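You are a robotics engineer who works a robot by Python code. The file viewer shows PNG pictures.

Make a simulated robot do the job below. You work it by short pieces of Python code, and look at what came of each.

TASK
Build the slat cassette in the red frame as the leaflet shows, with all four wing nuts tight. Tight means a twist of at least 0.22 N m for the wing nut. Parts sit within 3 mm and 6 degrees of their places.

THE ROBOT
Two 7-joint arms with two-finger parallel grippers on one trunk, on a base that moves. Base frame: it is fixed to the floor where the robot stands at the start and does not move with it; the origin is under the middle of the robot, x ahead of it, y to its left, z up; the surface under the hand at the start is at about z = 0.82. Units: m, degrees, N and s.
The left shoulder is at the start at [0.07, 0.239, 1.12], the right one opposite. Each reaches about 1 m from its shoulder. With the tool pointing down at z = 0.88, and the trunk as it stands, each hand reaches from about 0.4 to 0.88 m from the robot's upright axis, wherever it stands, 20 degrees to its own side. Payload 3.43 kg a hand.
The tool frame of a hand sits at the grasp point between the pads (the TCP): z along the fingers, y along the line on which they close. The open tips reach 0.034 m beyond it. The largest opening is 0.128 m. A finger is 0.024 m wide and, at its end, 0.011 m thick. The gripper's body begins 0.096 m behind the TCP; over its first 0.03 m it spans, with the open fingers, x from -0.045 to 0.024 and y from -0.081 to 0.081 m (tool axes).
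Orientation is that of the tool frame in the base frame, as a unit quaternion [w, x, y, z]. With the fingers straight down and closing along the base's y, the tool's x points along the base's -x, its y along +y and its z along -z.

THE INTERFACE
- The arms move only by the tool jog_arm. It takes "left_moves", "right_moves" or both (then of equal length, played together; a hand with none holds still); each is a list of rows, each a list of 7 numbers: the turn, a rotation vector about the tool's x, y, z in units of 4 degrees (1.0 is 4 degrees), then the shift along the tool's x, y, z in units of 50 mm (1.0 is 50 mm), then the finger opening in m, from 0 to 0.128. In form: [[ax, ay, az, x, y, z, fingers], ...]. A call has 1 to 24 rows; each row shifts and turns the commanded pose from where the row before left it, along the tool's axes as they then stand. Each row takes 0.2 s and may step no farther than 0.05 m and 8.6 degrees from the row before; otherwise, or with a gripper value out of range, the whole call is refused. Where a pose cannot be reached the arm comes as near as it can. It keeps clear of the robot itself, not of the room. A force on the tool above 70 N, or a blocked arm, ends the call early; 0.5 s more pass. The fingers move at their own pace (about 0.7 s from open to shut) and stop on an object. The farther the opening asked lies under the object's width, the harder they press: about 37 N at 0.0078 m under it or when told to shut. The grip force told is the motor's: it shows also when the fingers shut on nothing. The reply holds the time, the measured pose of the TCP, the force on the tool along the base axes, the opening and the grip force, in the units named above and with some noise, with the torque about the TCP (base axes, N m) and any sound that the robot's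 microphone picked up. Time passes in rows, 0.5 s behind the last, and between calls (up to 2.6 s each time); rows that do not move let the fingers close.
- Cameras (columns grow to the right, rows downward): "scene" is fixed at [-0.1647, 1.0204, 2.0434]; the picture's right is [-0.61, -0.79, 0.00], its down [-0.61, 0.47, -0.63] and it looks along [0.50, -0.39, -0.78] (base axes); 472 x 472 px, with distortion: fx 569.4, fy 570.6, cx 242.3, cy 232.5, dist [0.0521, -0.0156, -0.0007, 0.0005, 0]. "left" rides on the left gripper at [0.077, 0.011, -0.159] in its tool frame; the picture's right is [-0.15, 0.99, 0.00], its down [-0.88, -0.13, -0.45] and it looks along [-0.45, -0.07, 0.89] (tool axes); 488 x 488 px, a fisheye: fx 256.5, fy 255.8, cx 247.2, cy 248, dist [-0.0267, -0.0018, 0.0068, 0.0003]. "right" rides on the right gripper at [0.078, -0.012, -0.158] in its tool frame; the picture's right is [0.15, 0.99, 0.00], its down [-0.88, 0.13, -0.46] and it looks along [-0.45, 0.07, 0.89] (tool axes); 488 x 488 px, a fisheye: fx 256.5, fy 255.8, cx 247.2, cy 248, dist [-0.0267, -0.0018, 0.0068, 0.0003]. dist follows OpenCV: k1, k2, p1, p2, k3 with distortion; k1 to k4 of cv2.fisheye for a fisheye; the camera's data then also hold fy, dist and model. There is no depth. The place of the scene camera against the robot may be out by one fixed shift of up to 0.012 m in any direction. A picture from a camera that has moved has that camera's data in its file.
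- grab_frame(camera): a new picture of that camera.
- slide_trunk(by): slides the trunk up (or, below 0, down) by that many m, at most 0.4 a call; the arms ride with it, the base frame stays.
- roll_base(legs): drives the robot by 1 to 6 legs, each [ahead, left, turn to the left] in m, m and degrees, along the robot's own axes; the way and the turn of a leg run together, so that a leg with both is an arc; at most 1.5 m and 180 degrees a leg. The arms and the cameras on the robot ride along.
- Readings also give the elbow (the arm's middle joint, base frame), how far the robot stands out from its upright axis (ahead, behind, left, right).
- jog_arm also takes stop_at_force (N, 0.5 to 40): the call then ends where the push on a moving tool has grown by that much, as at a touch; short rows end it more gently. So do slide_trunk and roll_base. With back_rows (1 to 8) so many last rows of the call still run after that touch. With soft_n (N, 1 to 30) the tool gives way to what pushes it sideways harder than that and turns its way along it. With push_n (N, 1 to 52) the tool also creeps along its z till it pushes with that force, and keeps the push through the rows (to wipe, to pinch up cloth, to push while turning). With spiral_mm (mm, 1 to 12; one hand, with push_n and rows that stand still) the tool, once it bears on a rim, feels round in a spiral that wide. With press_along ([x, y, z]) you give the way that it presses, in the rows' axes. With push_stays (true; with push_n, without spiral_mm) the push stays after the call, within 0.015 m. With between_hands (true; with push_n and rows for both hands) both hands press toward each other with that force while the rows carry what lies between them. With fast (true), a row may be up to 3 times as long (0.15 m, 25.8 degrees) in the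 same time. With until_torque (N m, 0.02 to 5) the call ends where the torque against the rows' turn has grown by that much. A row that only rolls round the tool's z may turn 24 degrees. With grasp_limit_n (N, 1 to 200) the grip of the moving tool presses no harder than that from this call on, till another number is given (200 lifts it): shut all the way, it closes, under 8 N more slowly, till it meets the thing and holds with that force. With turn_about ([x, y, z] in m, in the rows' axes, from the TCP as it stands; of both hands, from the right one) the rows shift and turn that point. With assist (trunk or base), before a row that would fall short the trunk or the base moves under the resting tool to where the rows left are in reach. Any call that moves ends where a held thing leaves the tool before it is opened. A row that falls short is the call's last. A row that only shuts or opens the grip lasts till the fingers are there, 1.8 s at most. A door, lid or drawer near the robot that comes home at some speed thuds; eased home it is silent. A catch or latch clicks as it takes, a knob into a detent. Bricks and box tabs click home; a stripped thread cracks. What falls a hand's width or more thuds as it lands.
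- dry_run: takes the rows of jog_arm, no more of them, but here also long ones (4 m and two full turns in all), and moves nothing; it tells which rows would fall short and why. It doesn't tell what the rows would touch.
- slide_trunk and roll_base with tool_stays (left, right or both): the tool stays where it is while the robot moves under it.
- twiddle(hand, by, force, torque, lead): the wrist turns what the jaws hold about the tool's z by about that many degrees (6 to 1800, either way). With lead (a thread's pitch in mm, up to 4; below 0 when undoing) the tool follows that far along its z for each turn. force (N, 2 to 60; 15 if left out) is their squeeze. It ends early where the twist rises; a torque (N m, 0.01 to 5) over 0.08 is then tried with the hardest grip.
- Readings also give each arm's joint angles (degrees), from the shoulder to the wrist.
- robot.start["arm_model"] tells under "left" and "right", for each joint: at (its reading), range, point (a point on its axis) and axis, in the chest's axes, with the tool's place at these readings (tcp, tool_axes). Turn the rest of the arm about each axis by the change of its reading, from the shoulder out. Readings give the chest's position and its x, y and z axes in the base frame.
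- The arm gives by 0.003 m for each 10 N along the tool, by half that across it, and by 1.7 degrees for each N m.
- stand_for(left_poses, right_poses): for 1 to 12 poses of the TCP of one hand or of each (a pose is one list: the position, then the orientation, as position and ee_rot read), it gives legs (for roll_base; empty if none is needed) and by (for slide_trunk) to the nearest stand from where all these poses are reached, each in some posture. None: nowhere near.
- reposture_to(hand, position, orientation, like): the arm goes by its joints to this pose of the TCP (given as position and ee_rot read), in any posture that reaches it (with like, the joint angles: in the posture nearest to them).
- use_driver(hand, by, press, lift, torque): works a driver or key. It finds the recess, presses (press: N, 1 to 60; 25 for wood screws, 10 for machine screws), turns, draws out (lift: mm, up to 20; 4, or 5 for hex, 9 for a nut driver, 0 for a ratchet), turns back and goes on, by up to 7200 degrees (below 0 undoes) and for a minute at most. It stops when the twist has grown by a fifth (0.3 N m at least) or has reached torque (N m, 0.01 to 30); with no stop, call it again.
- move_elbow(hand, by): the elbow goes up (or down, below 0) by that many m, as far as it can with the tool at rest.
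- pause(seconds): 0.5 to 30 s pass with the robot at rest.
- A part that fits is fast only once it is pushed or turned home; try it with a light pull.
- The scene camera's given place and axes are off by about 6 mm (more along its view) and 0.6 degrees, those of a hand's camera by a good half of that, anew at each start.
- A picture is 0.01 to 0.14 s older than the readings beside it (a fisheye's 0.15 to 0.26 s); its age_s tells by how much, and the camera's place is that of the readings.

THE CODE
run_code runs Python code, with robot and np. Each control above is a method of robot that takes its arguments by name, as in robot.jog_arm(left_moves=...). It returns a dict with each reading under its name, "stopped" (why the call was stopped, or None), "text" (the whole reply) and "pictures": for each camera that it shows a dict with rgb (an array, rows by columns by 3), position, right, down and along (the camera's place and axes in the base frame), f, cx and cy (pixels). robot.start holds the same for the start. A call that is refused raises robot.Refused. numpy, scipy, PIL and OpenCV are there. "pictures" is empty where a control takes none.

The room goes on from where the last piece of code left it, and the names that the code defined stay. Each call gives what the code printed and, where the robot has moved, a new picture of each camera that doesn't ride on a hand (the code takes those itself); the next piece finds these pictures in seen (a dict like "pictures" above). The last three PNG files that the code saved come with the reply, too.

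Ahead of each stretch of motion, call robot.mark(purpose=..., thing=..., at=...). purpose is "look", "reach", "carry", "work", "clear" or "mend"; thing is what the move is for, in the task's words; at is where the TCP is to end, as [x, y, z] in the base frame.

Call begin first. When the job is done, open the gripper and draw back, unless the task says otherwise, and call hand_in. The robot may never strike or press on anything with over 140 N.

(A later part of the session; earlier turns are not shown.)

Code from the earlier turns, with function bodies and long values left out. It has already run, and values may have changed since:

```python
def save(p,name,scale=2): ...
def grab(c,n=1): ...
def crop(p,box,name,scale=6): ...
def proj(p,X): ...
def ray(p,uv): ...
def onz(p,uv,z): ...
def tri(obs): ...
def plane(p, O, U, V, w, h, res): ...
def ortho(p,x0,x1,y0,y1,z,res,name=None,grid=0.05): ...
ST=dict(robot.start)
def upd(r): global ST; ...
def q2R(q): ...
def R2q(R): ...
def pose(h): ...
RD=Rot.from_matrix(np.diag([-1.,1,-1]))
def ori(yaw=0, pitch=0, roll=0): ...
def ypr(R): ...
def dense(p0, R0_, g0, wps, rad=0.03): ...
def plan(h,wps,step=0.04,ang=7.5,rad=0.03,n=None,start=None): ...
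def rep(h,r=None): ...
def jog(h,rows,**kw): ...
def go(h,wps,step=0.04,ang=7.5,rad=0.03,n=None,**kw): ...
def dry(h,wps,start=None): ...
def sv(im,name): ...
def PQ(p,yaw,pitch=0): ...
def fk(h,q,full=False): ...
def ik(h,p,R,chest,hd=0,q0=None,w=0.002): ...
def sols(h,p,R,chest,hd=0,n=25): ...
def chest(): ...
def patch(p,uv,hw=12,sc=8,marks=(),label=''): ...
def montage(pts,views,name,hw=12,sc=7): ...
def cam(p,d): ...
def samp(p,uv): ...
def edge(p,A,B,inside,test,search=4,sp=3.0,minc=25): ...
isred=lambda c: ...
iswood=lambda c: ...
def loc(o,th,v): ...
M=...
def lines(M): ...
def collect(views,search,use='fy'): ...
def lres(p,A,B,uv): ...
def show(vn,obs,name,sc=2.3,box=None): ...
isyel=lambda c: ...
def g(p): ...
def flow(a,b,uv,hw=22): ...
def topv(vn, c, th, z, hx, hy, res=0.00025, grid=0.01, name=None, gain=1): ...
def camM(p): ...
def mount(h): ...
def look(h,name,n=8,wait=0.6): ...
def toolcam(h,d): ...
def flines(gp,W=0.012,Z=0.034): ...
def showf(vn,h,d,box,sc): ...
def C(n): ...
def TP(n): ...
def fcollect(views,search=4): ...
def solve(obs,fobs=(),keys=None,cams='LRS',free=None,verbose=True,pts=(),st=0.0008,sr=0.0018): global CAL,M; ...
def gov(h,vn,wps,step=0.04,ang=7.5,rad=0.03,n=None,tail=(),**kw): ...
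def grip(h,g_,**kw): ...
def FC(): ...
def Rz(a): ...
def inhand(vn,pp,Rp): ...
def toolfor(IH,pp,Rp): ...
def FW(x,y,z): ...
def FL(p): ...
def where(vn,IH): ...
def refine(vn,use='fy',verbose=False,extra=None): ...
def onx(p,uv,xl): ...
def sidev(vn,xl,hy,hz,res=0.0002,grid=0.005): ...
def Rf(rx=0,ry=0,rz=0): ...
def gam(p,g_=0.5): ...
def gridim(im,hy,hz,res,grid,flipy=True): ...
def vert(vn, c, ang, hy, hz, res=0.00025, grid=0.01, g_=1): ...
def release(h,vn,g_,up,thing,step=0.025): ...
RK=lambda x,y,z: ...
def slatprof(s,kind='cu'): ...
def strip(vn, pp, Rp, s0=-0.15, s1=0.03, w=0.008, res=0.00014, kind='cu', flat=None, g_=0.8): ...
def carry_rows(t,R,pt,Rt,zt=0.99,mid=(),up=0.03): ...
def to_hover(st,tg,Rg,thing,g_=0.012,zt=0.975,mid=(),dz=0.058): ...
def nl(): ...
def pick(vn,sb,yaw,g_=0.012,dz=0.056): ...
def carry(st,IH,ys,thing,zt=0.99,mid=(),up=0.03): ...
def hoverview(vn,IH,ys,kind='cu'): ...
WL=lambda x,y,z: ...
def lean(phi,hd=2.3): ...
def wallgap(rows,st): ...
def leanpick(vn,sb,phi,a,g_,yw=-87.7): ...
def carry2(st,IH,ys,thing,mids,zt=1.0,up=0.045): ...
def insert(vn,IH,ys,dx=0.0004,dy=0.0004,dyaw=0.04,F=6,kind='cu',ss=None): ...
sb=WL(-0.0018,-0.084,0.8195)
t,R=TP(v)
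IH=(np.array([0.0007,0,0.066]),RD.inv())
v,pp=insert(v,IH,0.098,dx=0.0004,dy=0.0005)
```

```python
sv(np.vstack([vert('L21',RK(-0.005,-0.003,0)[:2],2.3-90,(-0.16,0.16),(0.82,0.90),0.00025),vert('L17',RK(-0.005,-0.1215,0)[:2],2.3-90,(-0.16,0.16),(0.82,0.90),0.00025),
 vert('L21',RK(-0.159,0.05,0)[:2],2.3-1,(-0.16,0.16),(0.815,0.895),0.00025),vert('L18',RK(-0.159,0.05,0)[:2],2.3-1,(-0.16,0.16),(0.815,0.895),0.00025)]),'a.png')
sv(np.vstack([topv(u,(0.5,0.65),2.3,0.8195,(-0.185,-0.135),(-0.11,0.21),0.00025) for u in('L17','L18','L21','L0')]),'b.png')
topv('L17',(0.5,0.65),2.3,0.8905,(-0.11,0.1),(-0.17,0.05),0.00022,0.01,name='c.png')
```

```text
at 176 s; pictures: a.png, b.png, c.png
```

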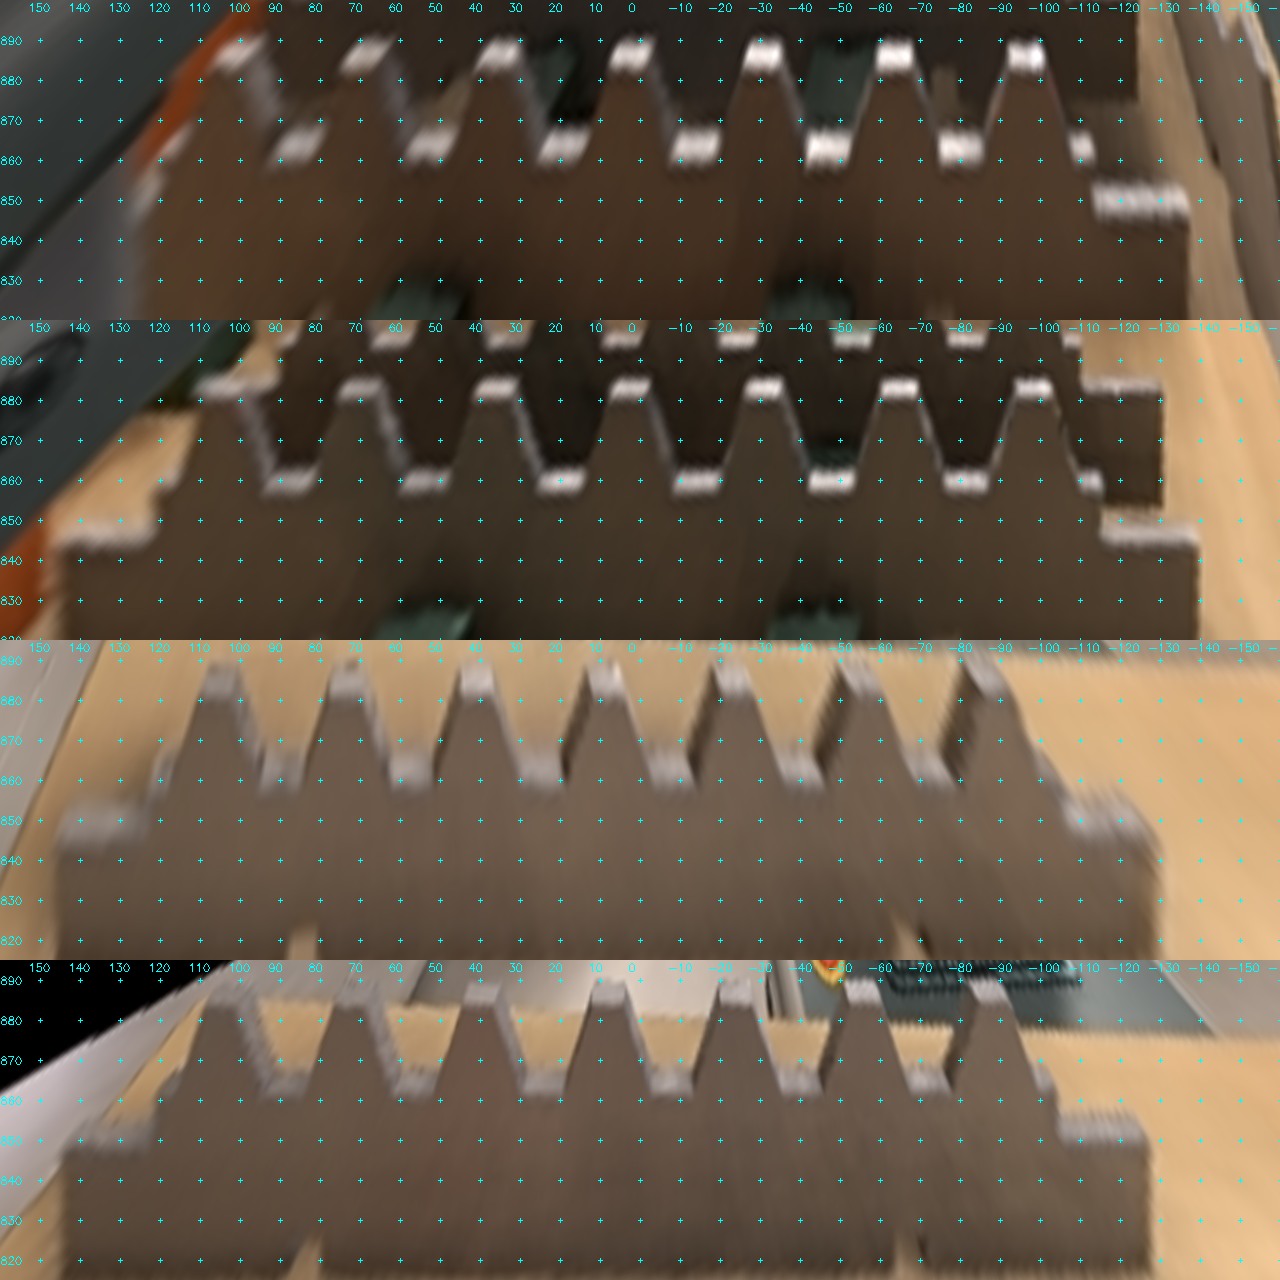

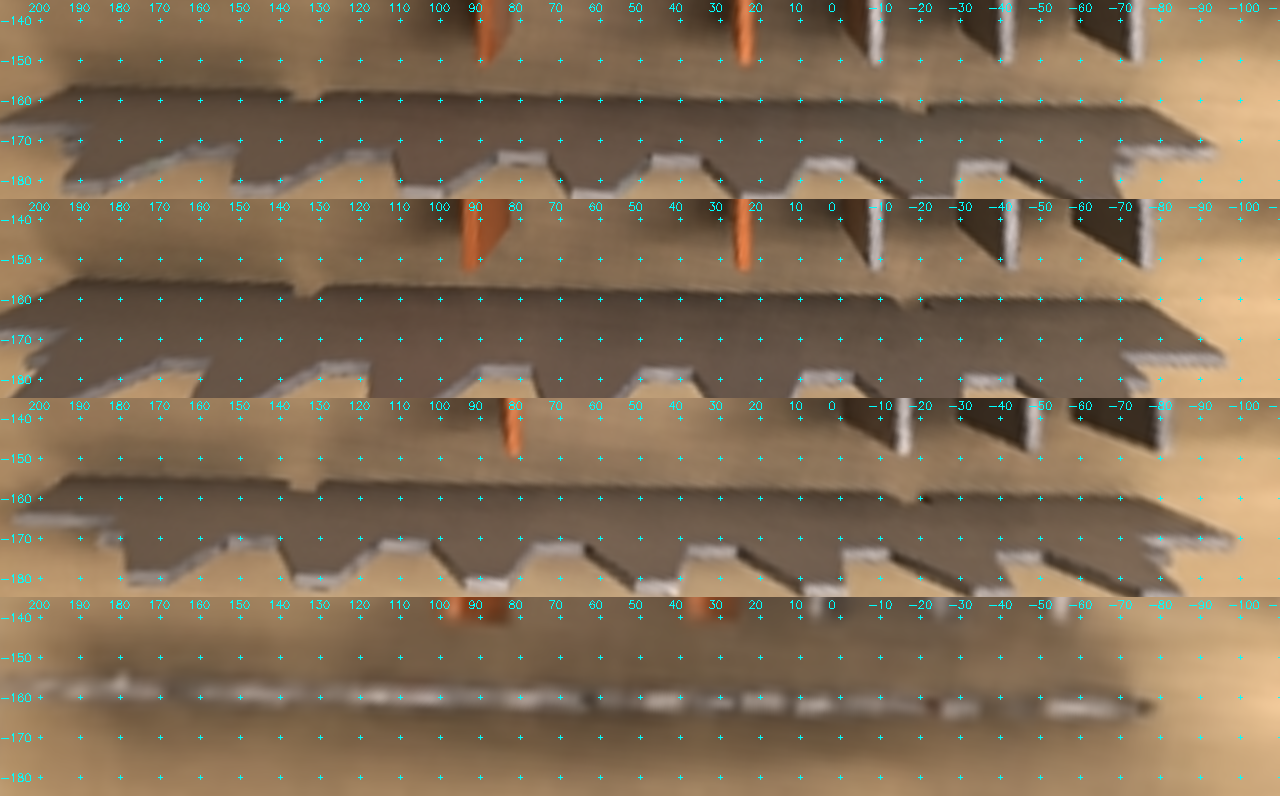

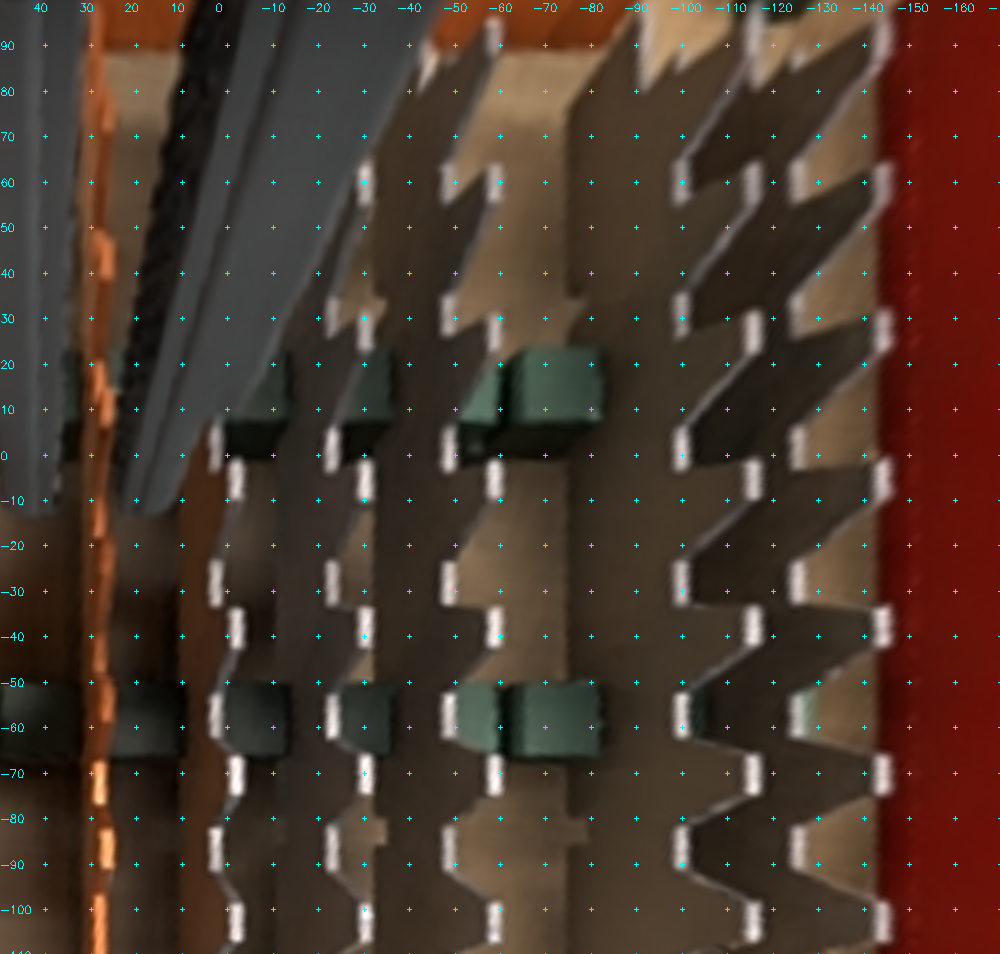

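```python
def slatprof(s,kind='cu'):
    a=np.abs(s); h=np.where(a>0.112,0.031,0.043)
    for c in ((0.016,0.048,0.080) if kind=='cu' else (0,0.032,0.064,0.096)): h=np.maximum(h,np.where(np.abs(a-c)<0.010,0.043+0.022*np.clip((0.010-np.abs(a-c))/0.006,0,1),0))
    return h
def next_grey(v,yr,up=0.05):
    st=release('left',v,0.010,up,'slat')
    sb=RK(-0.0058,yr,0.826)
    to_hover(st,sb+[0,0,0.114],ori(2.3),'grey slat in the rack',g_=0.010,zt=0.972)
    v=nl(); look('left',v,wait=0.7); t,R=TP(v); print(t,ypr(R),ST['left_joint angles']); save(globals()[v],'b.png',1.6)
    sv(strip(v,sb,Rz(2.3),kind='st'),'a.png'); return v,sb
v,sb=next_grey(v,-0.1415)
```

```text
left t 177.7 p [0.5199 0.3175 0.9593] ypr [ 2.75 -0.11  0.  ] F [-0.4, 0.1, -0.1] T [-0.02, 0.02, 0.01] gap 0.0097 gf 0.1 | stop: None
    ["left joints allow a turn about the tool's z of: [270.0, -110.0]"]
6 every row is in reach
left t 179.3 p [0.5    0.5079 0.9386] ypr [ 2.75  0.23 -0.12] F [-0.1, 0.8, -0.7] T [-0.01, -0.02, -0.01] gap 0.0097 gf 0.0 | stop: None
    ["left joints allow a turn about the tool's z of: [260.0, -90.0]"]
L39 tcp [0.4996 0.5081 0.9388] ypr [ 2.91  0.33 -0.05] F [-0.2, 0.4, 0.3] T [0.01, -0.02, -0.02] gap 0.0097
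[0.49891311 0.50890362 0.93863255] [ 2.9   0.39 -0.04] [126.7, 47.1, -125.1, 137.7, 101.7, -68.1, 83.7]
at 180 s; pictures: scene, b.png, a.png
```

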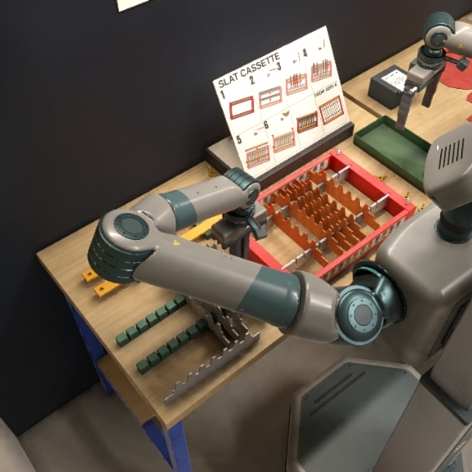

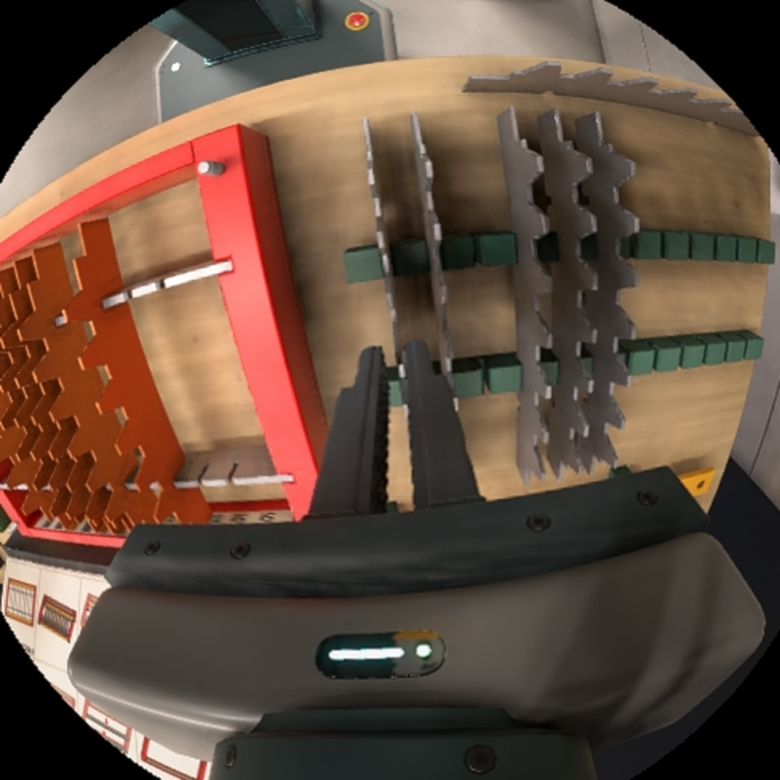

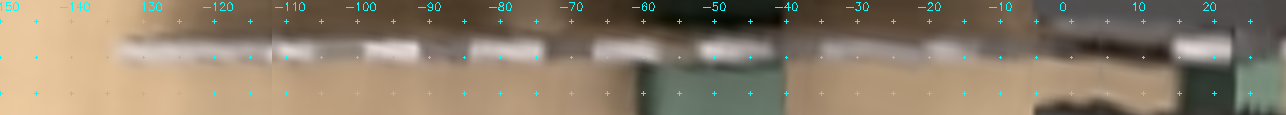

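```python
def pick_grey(v,sb,ds,dl,ys):
    sb=sb+Rz(2.3).apply([ds,dl,0])
    st=pick(v,sb,2.3,g_=0.010,dz=0.061); IH=(np.array([0,0,0.060]),RD.inv())
    if 0.002<ST['left_finger_gap']<0.004:
        carry(st,IH,ys,'grey slat',zt=0.997)
        v=nl(); look('left',v,wait=0.8); hoverview(v,IH,ys,'st')
    return v,IH
v,IH=pick_grey(v,sb,0.001,0.001,-0.154)
```

```text
left t 181.8 p [0.5017 0.5099 0.8871] ypr [2.29 0.01 0.46] F [-1.5, 0.4, 1.7] T [0.03, -0.05, 0.0] gap 0.0028 gf 37.2 | stop: None
    ["left joints allow a turn about the tool's z of: [250.0, -90.0]"]
18 every row is in reach
left t 186.0 p [0.5271 0.0633 0.9425] ypr [ 2.29 -0.23  0.12] F [0.6, 0.5, -3.3] T [-0.02, -0.01, 0.03] gap 0.0028 gf 37.4 | stop: None
    ["left joints allow a turn about the tool's z of: [270.0, -80.0]"]
L40 tcp [0.5271 0.0636 0.9422] ypr [ 2.31 -0.34  0.11] F [0.5, 0.8, -2.8] T [-0.01, -0.04, -0.01] gap 0.0028
L40 tool [0.5268 0.0648 0.9433] [ 2.28 -0.31  0.06] vs reading [-0.3  1.2  1.1] | part in frame (mm) [  -2.1 -153.3  883.3] rot xyz [ 0.06  0.31 -0.06]
at 187 s; pictures: scene, a.png
```

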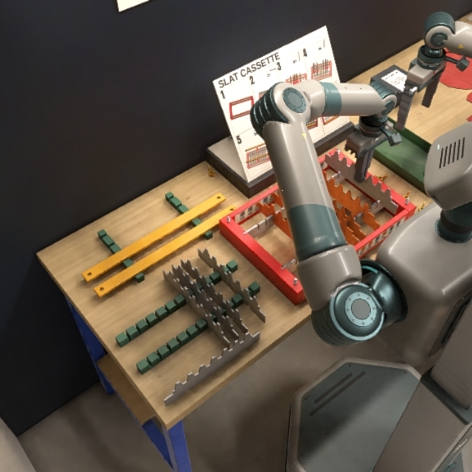

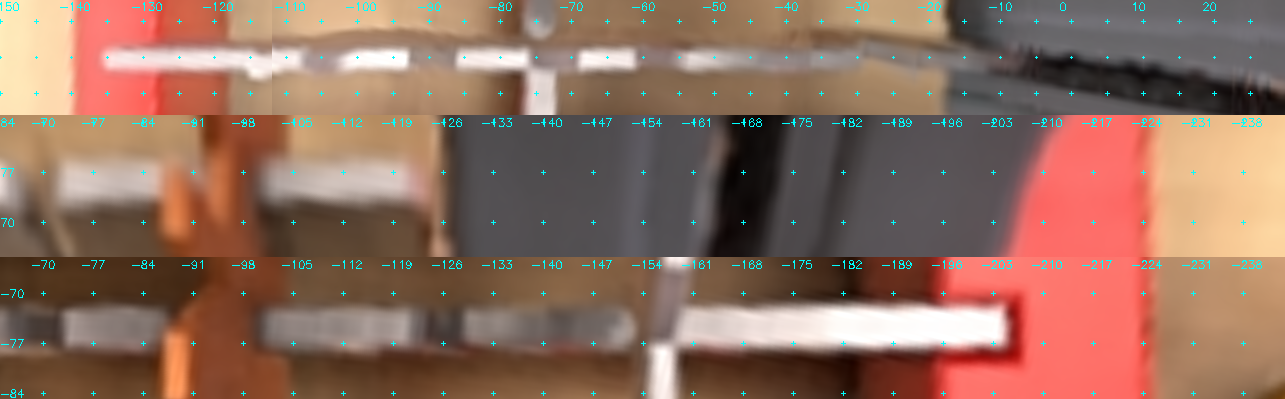

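```python
v,pp=insert(v,IH,-0.154,dx=0.0013,dy=0.0008,kind='st')
```

```text
left t 189.7 p [0.532  0.0646 0.905 ] ypr [ 2.18  0.11 -0.  ] F [-1.0, 1.6, -3.4] T [0.04, 0.11, 0.06] gap 0.0028 gf 37.1 | stop: stopped in row 11 (left hand): the force on the tool changed by as much as was asked; the commanded pose now lies on the row's line, as far along as the tool got
    ["left joints allow a turn about the tool's z of: [270.0, -80.0]", "stopped in row 11 (left hand): the force on the tool changed by as much as was asked; the commanded pose now lies on the row's line, as far along as the tool got"]
L41 tcp [0.532  0.0646 0.905 ] ypr [2.26 0.05 0.05] F [-1.2, 1.2, -3.4] T [0.1, -0.03, -0.03] gap 0.0028
L41 tool [0.5301 0.0648 0.9061] [ 2.43  0.15 -0.17] vs reading [-1.9  0.2  1.1] | part in frame (mm) [   1.7 -153.7  846.1] rot xyz [-0.17 -0.15  0.09]
[-1.06, 1.79, -2.92]
at 190 s; pictures: scene, b.png
```

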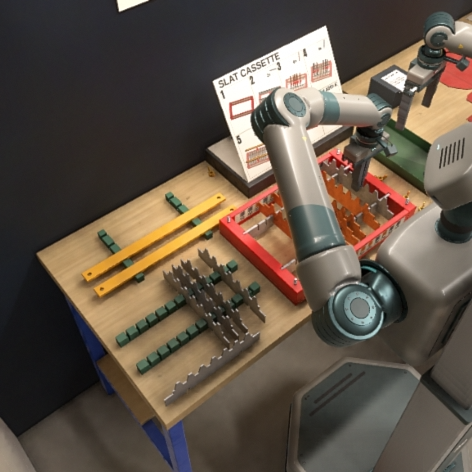

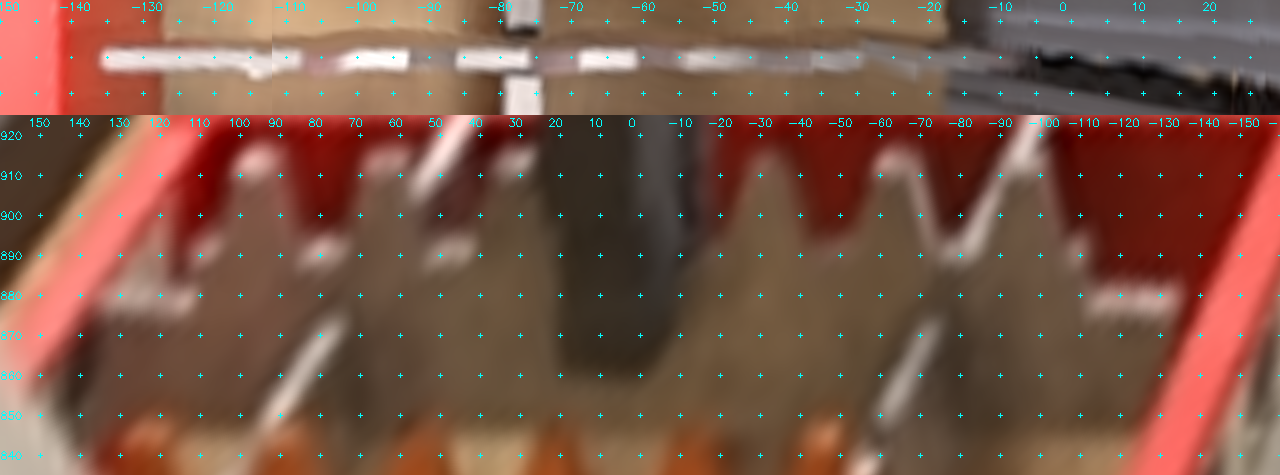

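```python
v,sb=next_grey(v,-0.1130)
```

```text
left t 191.7 p [0.5296 0.0653 0.9553] ypr [ 2.18 -0.    0.  ] F [-0.9, -0.5, -0.2] T [0.01, -0.02, -0.02] gap 0.0096 gf 0.1 | stop: None
    ["left joints allow a turn about the tool's z of: [270.0, -80.0]"]
13 every row is in reach
left t 195.8 p [0.502  0.5366 0.9405] ypr [2.18 0.   0.11] F [0.4, -0.5, 0.5] T [0.01, -0.01, 0.0] gap 0.0096 gf 0.1 | stop: None
    ["left joints allow a turn about the tool's z of: [250.0, -100.0]"]
L42 tcp [0.5021 0.5368 0.9409] ypr [ 2.29 -0.02 -0.04] F [-1.2, -0.1, -0.2] T [-0.01, 0.01, -0.03] gap 0.0096
[0.50045909 0.53705632 0.94084888] [ 2.29  0.03 -0.03] [125.9, 52.6, -123.9, 137.0, 101.6, -72.2, 78.6]
at 197 s; pictures: scene, b.png, a.png
```

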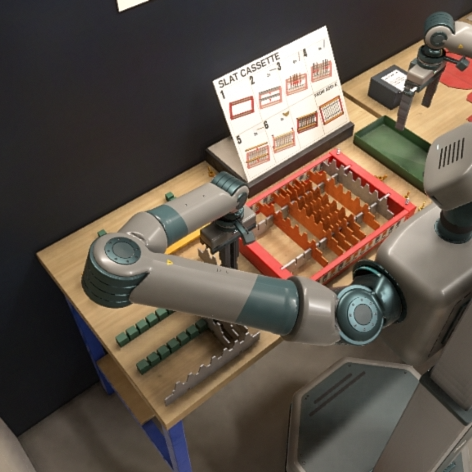

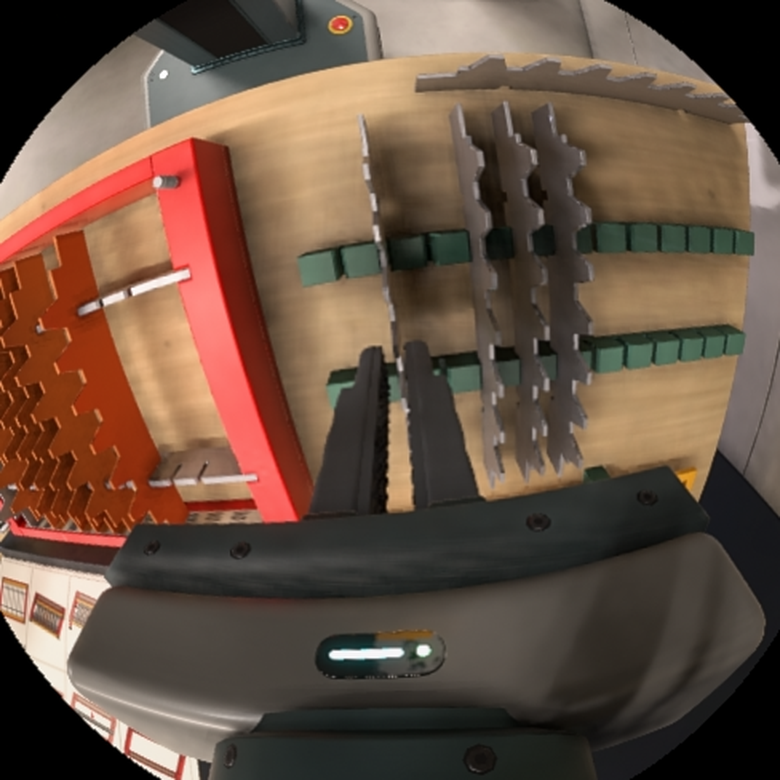

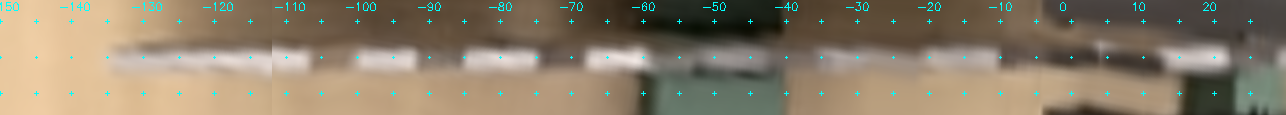

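```python
v,IH=pick_grey(v,sb,0.0,-0.0002,-0.126)
```

```text
left t 198.3 p [0.5005 0.5376 0.888 ] ypr [2.18 0.   0.11] F [-1.3, -0.1, 1.9] T [0.02, -0.12, 0.03] gap 0.0028 gf 36.9 | stop: None
    ["left joints allow a turn about the tool's z of: [250.0, -90.0]"]
18 every row is in reach
left t 203.2 p [0.5277 0.0921 0.9414] ypr [2.18 0.   0.11] F [-0.3, 0.0, -3.0] T [0.01, -0.01, -0.01] gap 0.0029 gf 36.6 | stop: None
    ["left joints allow a turn about the tool's z of: [270.0, -80.0]"]
L43 tcp [0.5277 0.0923 0.9416] ypr [2.17 0.1  0.13] F [-0.2, -0.5, -3.1] T [0.01, 0.01, -0.01] gap 0.0029
L43 tool [0.526  0.0924 0.9436] [ 2.2  -0.14  0.05] vs reading [-1.7  0.1  2. ] | part in frame (mm) [  -1.6 -125.7  883.6] rot xyz [ 0.05  0.14 -0.14]
at 204 s; pictures: scene, a.png
```

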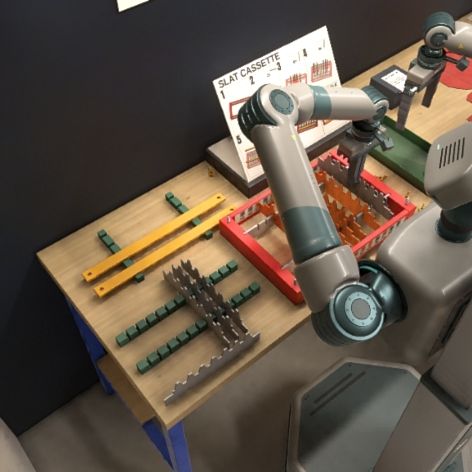

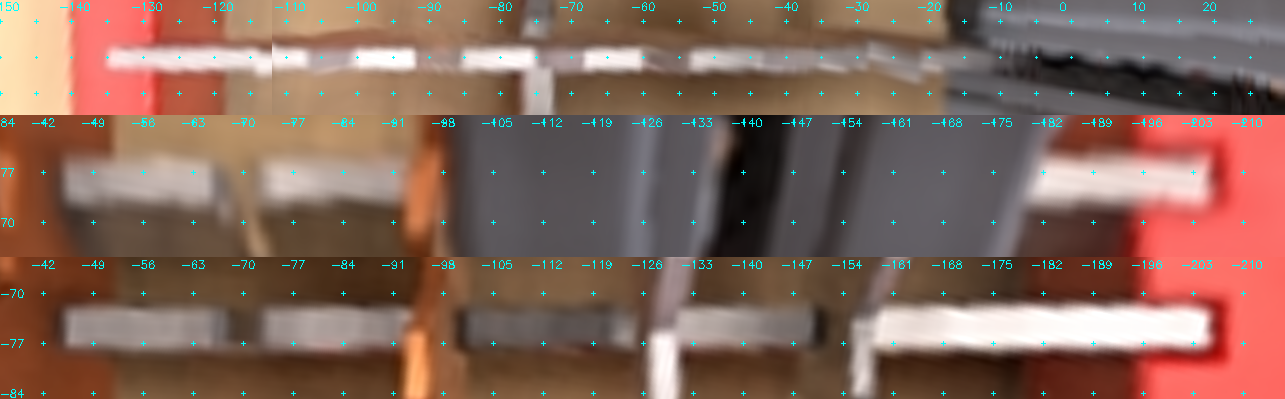

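```python
v,pp=insert(v,IH,-0.126,dx=0.0004,dy=0.0008,kind='st')
if pp[2]<0.8475: v,sb=next_grey(v,-0.0572)
```

```text
left t 206.0 p [0.5282 0.0935 0.9244] ypr [2.18 0.   0.11] F [-0.6, -0.8, -3.2] T [-0.06, 0.0, 0.01] gap 0.0029 gf 36.7 | stop: stopped in row 8 (left hand): the force on the tool changed by as much as was asked; the commanded pose now lies on the row's line, as far along as the tool got
    ["left joints allow a turn about the tool's z of: [270.0, -80.0]", "stopped in row 8 (left hand): the force on the tool changed by as much as was asked; the commanded pose now lies on the row's line, as far along as the tool got"]
L44 tcp [0.5283 0.0935 0.9245] ypr [2.25 0.03 0.08] F [-0.5, -1.0, -3.0] T [-0.07, -0.03, 0.01] gap 0.0029
L44 tool [0.5275 0.0929 0.9253] [ 2.28 -0.09  0.04] vs reading [-0.8 -0.6  0.8] | part in frame (mm) [   0.  -125.2  865.3] rot xyz [ 0.04  0.09 -0.06]
[-0.02, -1.07, -3.29]
at 206 s; pictures: scene, b.png
```

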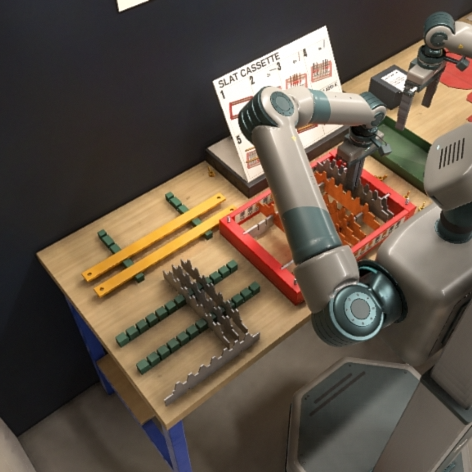

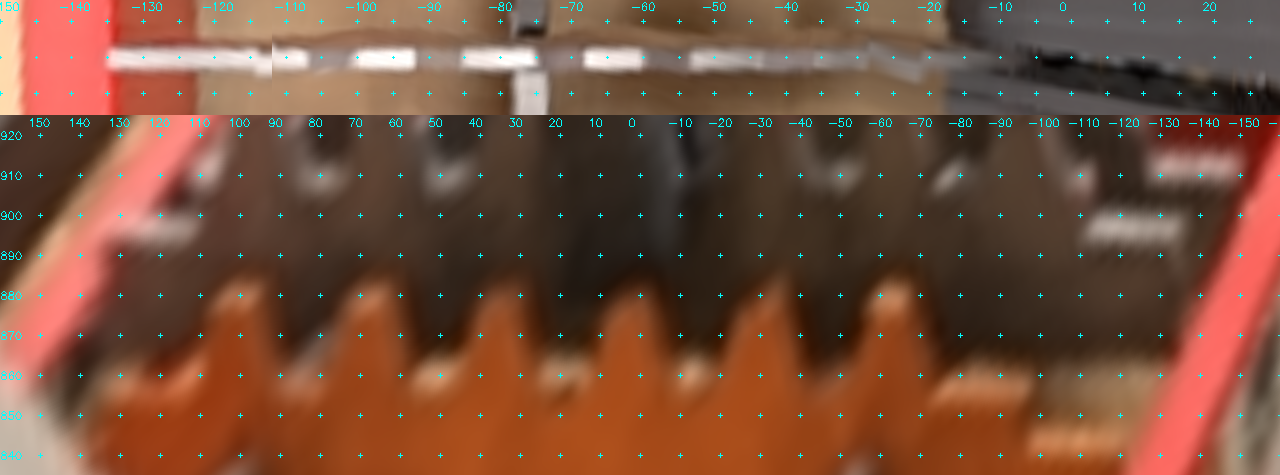

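```python
hoverview(v,IH,-0.126,'st')
```

```text
L44 tool [0.5275 0.0929 0.9253] [ 2.28 -0.09  0.04] vs reading [-0.8 -0.6  0.8] | part in frame (mm) [   0.  -125.2  865.3] rot xyz [ 0.04  0.09 -0.06]
at 206 s; pictures: a.png
```

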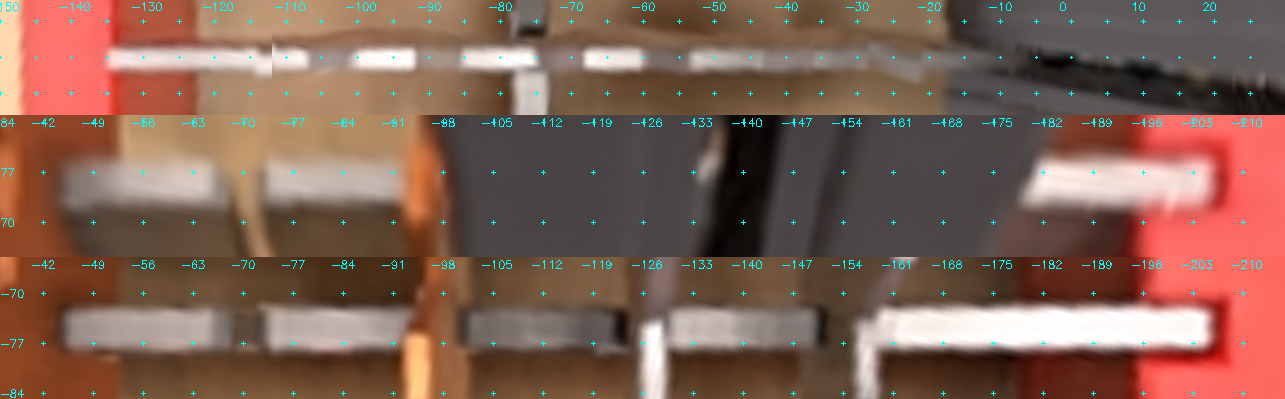

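```python
def seat(vn,IH,ys,dx,dy,F=9,kind='st',dyaw=0.0):
    t,R=TP(vn); z=(t+R.apply(IH[0]))[2]
    p1,R1_=toolfor(IH,FW(dx,ys+dy,z-0.0005),Rf(0,0,dyaw)); p2=p1.copy(); p2[2]+=0.841-z
    r=jog('left',plan('left',[(p1,R1_)],start=(t,R))+plan('left',[(p2,R1_)],step=0.005,rad=0,start=(p1,R1_)),stop_at_force=F)
    v=nl(); look('left',v,wait=0.5); refine(v); pp,Rp=where(v,IH); print(ST['left_mean force'])
    globals()['Sx']=grab('scene',6)
    a=strip(v,pp,Rp,kind=kind); b=vert('Sx',FW(0,ys+0.0015,0),M['fth']-90,(-0.16,0.16),(0.835,0.925),0.00025); w=min(a.shape[1],b.shape[1]); sv(np.vstack([a[:,:w],b[:,:w]]),'c.png')
    return v,pp
v,pp=seat(v,IH,-0.126,0.0004,0.0001)
```

```text
left t 208.7 p [0.5285 0.0925 0.905 ] ypr [2.18 0.   0.23] F [-0.7, 0.0, -2.1] T [0.01, 0.05, 0.04] gap 0.0029 gf 37.3 | stop: stopped in row 7 (left hand): the force on the tool changed by as much as was asked; the commanded pose now lies on the row's line, as far along as the tool got
    ["left joints allow a turn about the tool's z of: [270.0, -80.0]", "stopped in row 7 (left hand): the force on the tool changed by as much as was asked; the commanded pose now lies on the row's line, as far along as the tool got"]
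L45 tcp [0.5284 0.0925 0.905 ] ypr [ 2.26 -0.01  0.1 ] F [0.2, 0.3, -2.9] T [0.03, -0.03, -0.02] gap 0.0029
L45 tool [0.5277 0.0923 0.9059] [ 2.23 -0.01  0.05] vs reading [-0.7 -0.2  0.9] | part in frame (mm) [   0.3 -125.8  845.9] rot xyz [ 0.05  0.01 -0.11]
[-0.09, -0.06, -2.92]
at 209 s; pictures: scene, c.png
```

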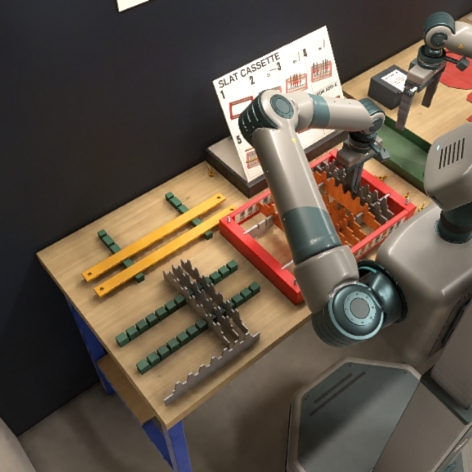

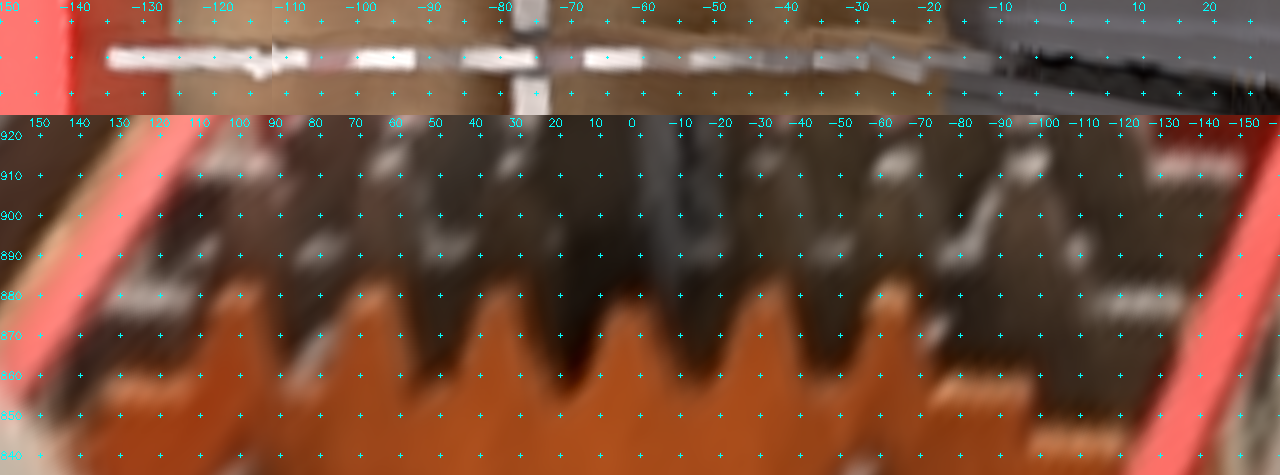

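```python
v,sb=next_grey(v,-0.0572)
```

```text
left t 210.8 p [0.5285 0.0926 0.9553] ypr [2.29 0.12 0.34] F [0.9, 0.2, 0.5] T [-0.01, -0.02, 0.02] gap 0.0097 gf 0.1 | stop: None
    ["left joints allow a turn about the tool's z of: [270.0, -80.0]"]
13 every row is in reach
left t 214.6 p [0.496  0.592  0.9408] ypr [2.29 0.12 0.46] F [-0.3, 0.0, -0.1] T [-0.01, 0.02, 0.02] gap 0.0097 gf 0.1 | stop: None
    ["left joints allow a turn about the tool's z of: [240.0, -100.0]"]
L46 tcp [0.4961 0.5918 0.9408] ypr [2.3  0.19 0.28] F [0.0, 0.8, -0.2] T [-0.03, -0.02, 0.0] gap 0.0097
[0.49680723 0.59308618 0.93977733] [2.3  0.24 0.29] [127.7, 62.3, -124.7, 136.7, 100.8, -78.0, 70.5]
at 215 s; pictures: scene, b.png, a.png
```

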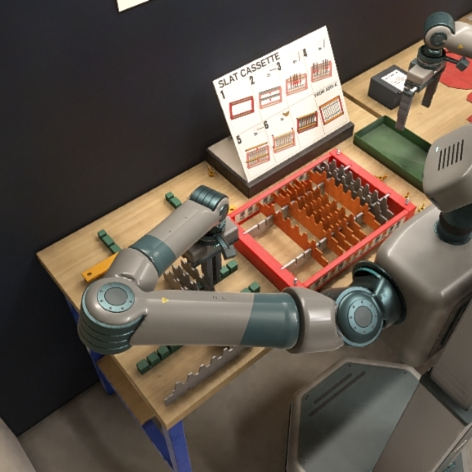

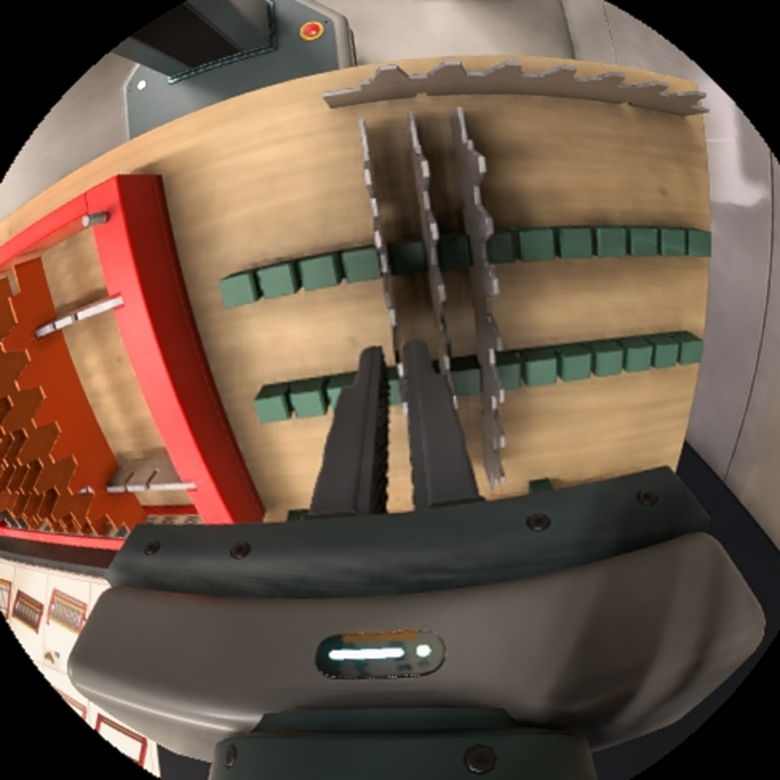

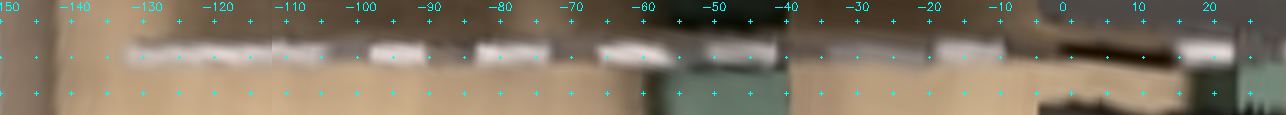

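```python
v,IH=pick_grey(v,sb,0.0017,0.0006,-0.070)
```

```text
left t 217.0 p [0.4982 0.5935 0.8886] ypr [ 2.41 -0.12 -0.23] F [1.1, 1.1, 2.7] T [0.01, 0.02, 0.01] gap 0.0025 gf 37.0 | stop: None
    ["left joints allow a turn about the tool's z of: [240.0, -100.0]"]
18 every row is in reach
left t 221.6 p [0.5259 0.1467 0.9456] ypr [ 2.29  0.11 -0.35] F [0.2, 0.2, -3.0] T [0.04, 0.03, -0.03] gap 0.0026 gf 37.4 | stop: None
    ["left joints allow a turn about the tool's z of: [280.0, -90.0]"]
L47 tcp [0.5254 0.1467 0.9448] ypr [ 2.26  0.11 -0.31] F [-0.8, -0.5, -2.6] T [0.01, 0.03, -0.01] gap 0.0026
L47 tool [0.5251 0.1469 0.9465] [ 2.21 -0.09 -0.39] vs reading [-0.3  0.2  1.7] | part in frame (mm) [ -0.2 -71.7 886.5] rot xyz [-0.39  0.09 -0.13]
at 222 s; pictures: scene, a.png
```

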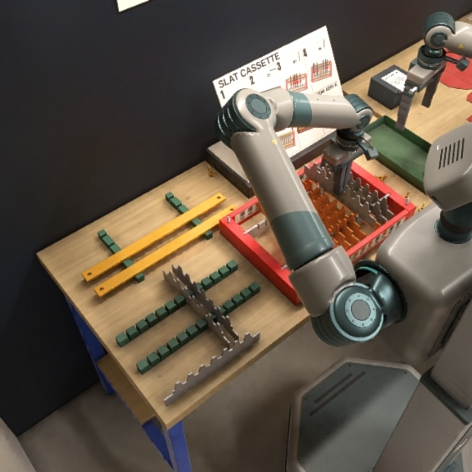

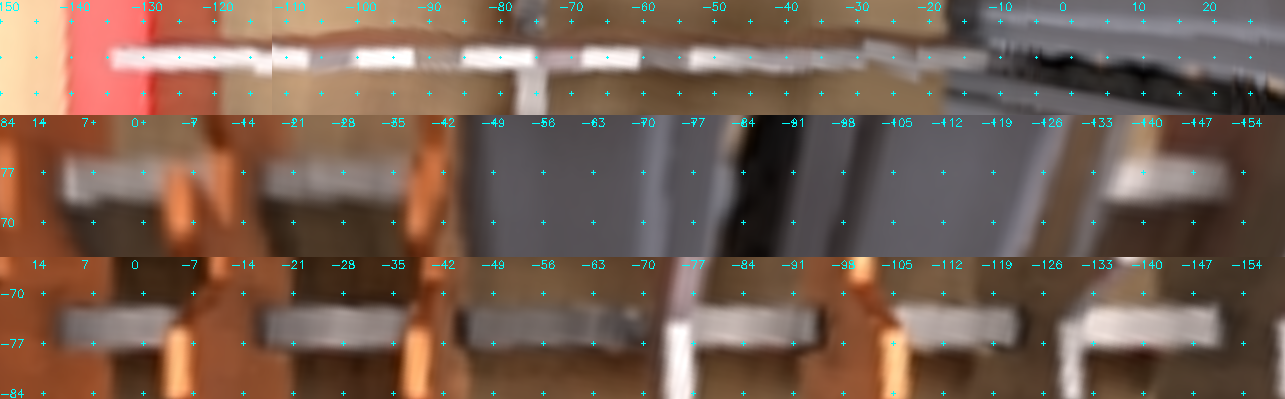

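```python
v,pp=insert(v,IH,-0.070,dx=0.0005,dy=0.0002,kind='st',F=7)
```

```text
left t 225.4 p [0.5268 0.1487 0.907 ] ypr [2.41 0.12 0.11] F [-0.6, -2.8, -2.8] T [-0.12, 0.05, 0.03] gap 0.0026 gf 37.5 | stop: stopped in row 12 (left hand): the force on the tool changed by as much as was asked; the commanded pose now lies on the row's line, as far along as the tool got
    ["left joints allow a turn about the tool's z of: [280.0, -90.0]", "stopped in row 12 (left hand): the force on the tool changed by as much as was asked; the commanded pose now lies on the row's line, as far along as the tool got"]
L48 tcp [0.5268 0.1487 0.907 ] ypr [ 2.39 -0.06 -0.06] F [-0.5, -3.1, -1.8] T [-0.12, 0.03, 0.0] gap 0.0026
L48 tool [0.5263 0.1492 0.9077] [ 2.31 -0.19 -0.15] vs reading [-0.5  0.5  0.7] | part in frame (mm) [  1.  -69.1 847.7] rot xyz [-0.15  0.19 -0.03]
[0.12, -3.1, -2.37]
at 226 s; pictures: scene, b.png
```

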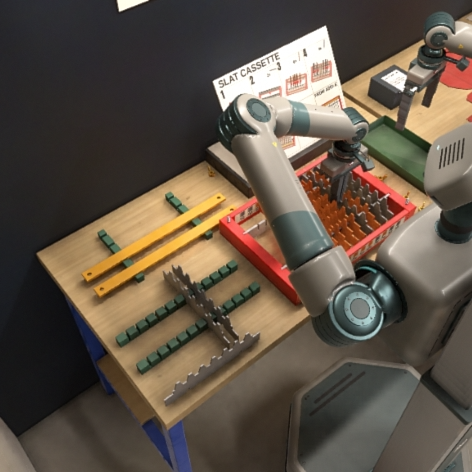

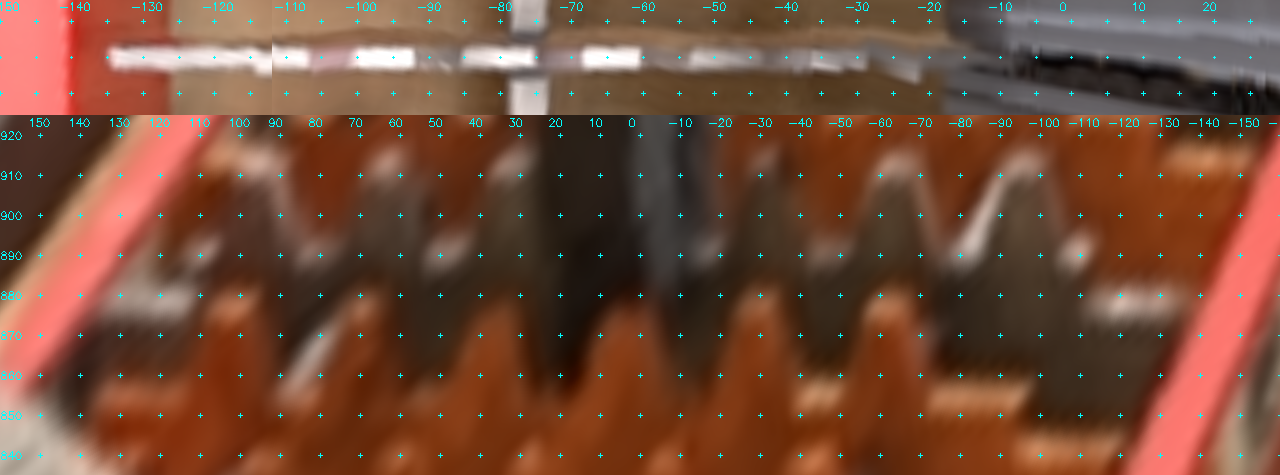

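```python
v,sb=next_grey(v,-0.0290)
```

```text
left t 227.4 p [0.526  0.1498 0.9569] ypr [2.63 0.12 0.34] F [-0.4, 0.3, -0.7] T [-0.01, -0.01, 0.0] gap 0.0095 gf 0.1 | stop: None
    ["left joints allow a turn about the tool's z of: [280.0, -90.0]"]
13 every row is in reach
left t 230.6 p [0.4929 0.6216 0.9398] ypr [2.63 0.24 0.34] F [-0.9, -0.9, -1.1] T [0.0, 0.0, 0.02] gap 0.0095 gf 0.2 | stop: None
    ["left joints allow a turn about the tool's z of: [240.0, -100.0]"]
L49 tcp [0.4929 0.622  0.9397] ypr [2.69 0.36 0.3 ] F [0.5, -0.8, 0.7] T [-0.02, 0.01, -0.01] gap 0.0095
[0.49262025 0.62320016 0.94120776] [2.7  0.41 0.31] [128.2, 67.6, -124.3, 136.1, 100.2, -81.6, 66.2]
at 231 s; pictures: scene, b.png, a.png
```

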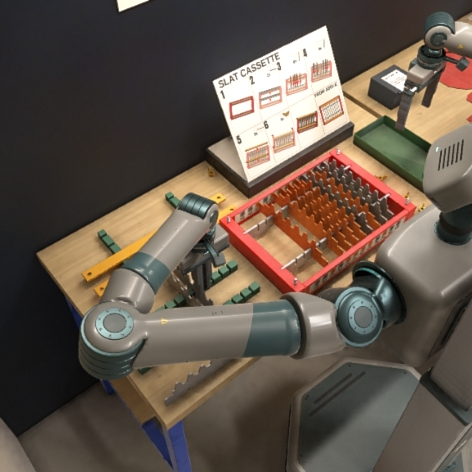

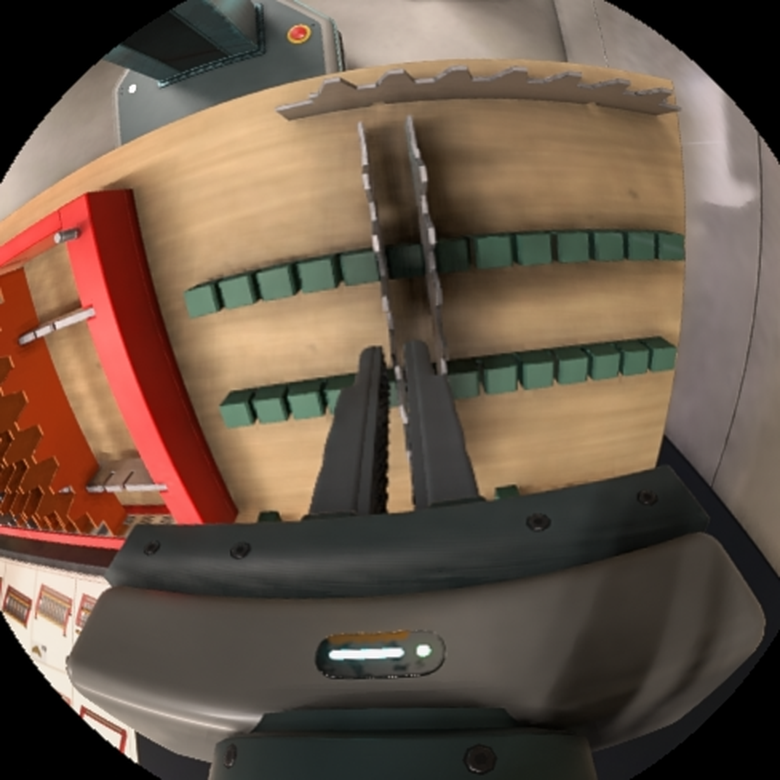

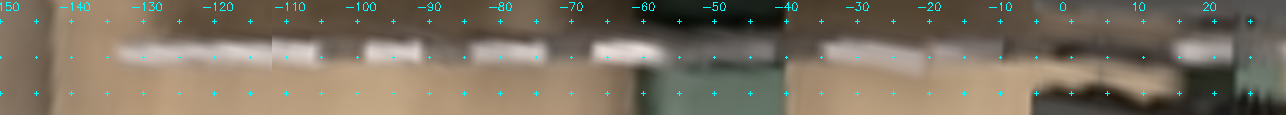

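```python
v,IH=pick_grey(v,sb,0.0012,0.0008,0.070)
```

```text
left t 233.7 p [0.4961 0.6205 0.888 ] ypr [ 2.06 -0.11  0.12] F [-0.1, 1.0, -0.3] T [0.05, -0.07, 0.1] gap 0.0032 gf 37.5 | stop: None
    ["left joints allow a turn about the tool's z of: [240.0, -100.0]"]
15 every row is in reach
left t 237.7 p [0.5198 0.2858 0.945 ] ypr [ 2.06 -0.23  0.12] F [-0.2, -0.5, -4.0] T [-0.01, 0.0, 0.01] gap 0.0032 gf 36.7 | stop: None
    ["left joints allow a turn about the tool's z of: [270.0, -110.0]"]
L50 tcp [0.5196 0.2861 0.9458] ypr [ 2.14 -0.22  0.11] F [0.6, 0.2, -3.3] T [0.02, 0.0, 0.0] gap 0.0032
L50 tool [0.5185 0.2865 0.9455] [ 2.04 -0.3  -0.12] vs reading [-1.1  0.4 -0.3] | part in frame (mm) [ -1.3  68.3 885.5] rot xyz [-0.11  0.3  -0.3 ]
at 239 s; pictures: scene, a.png
```

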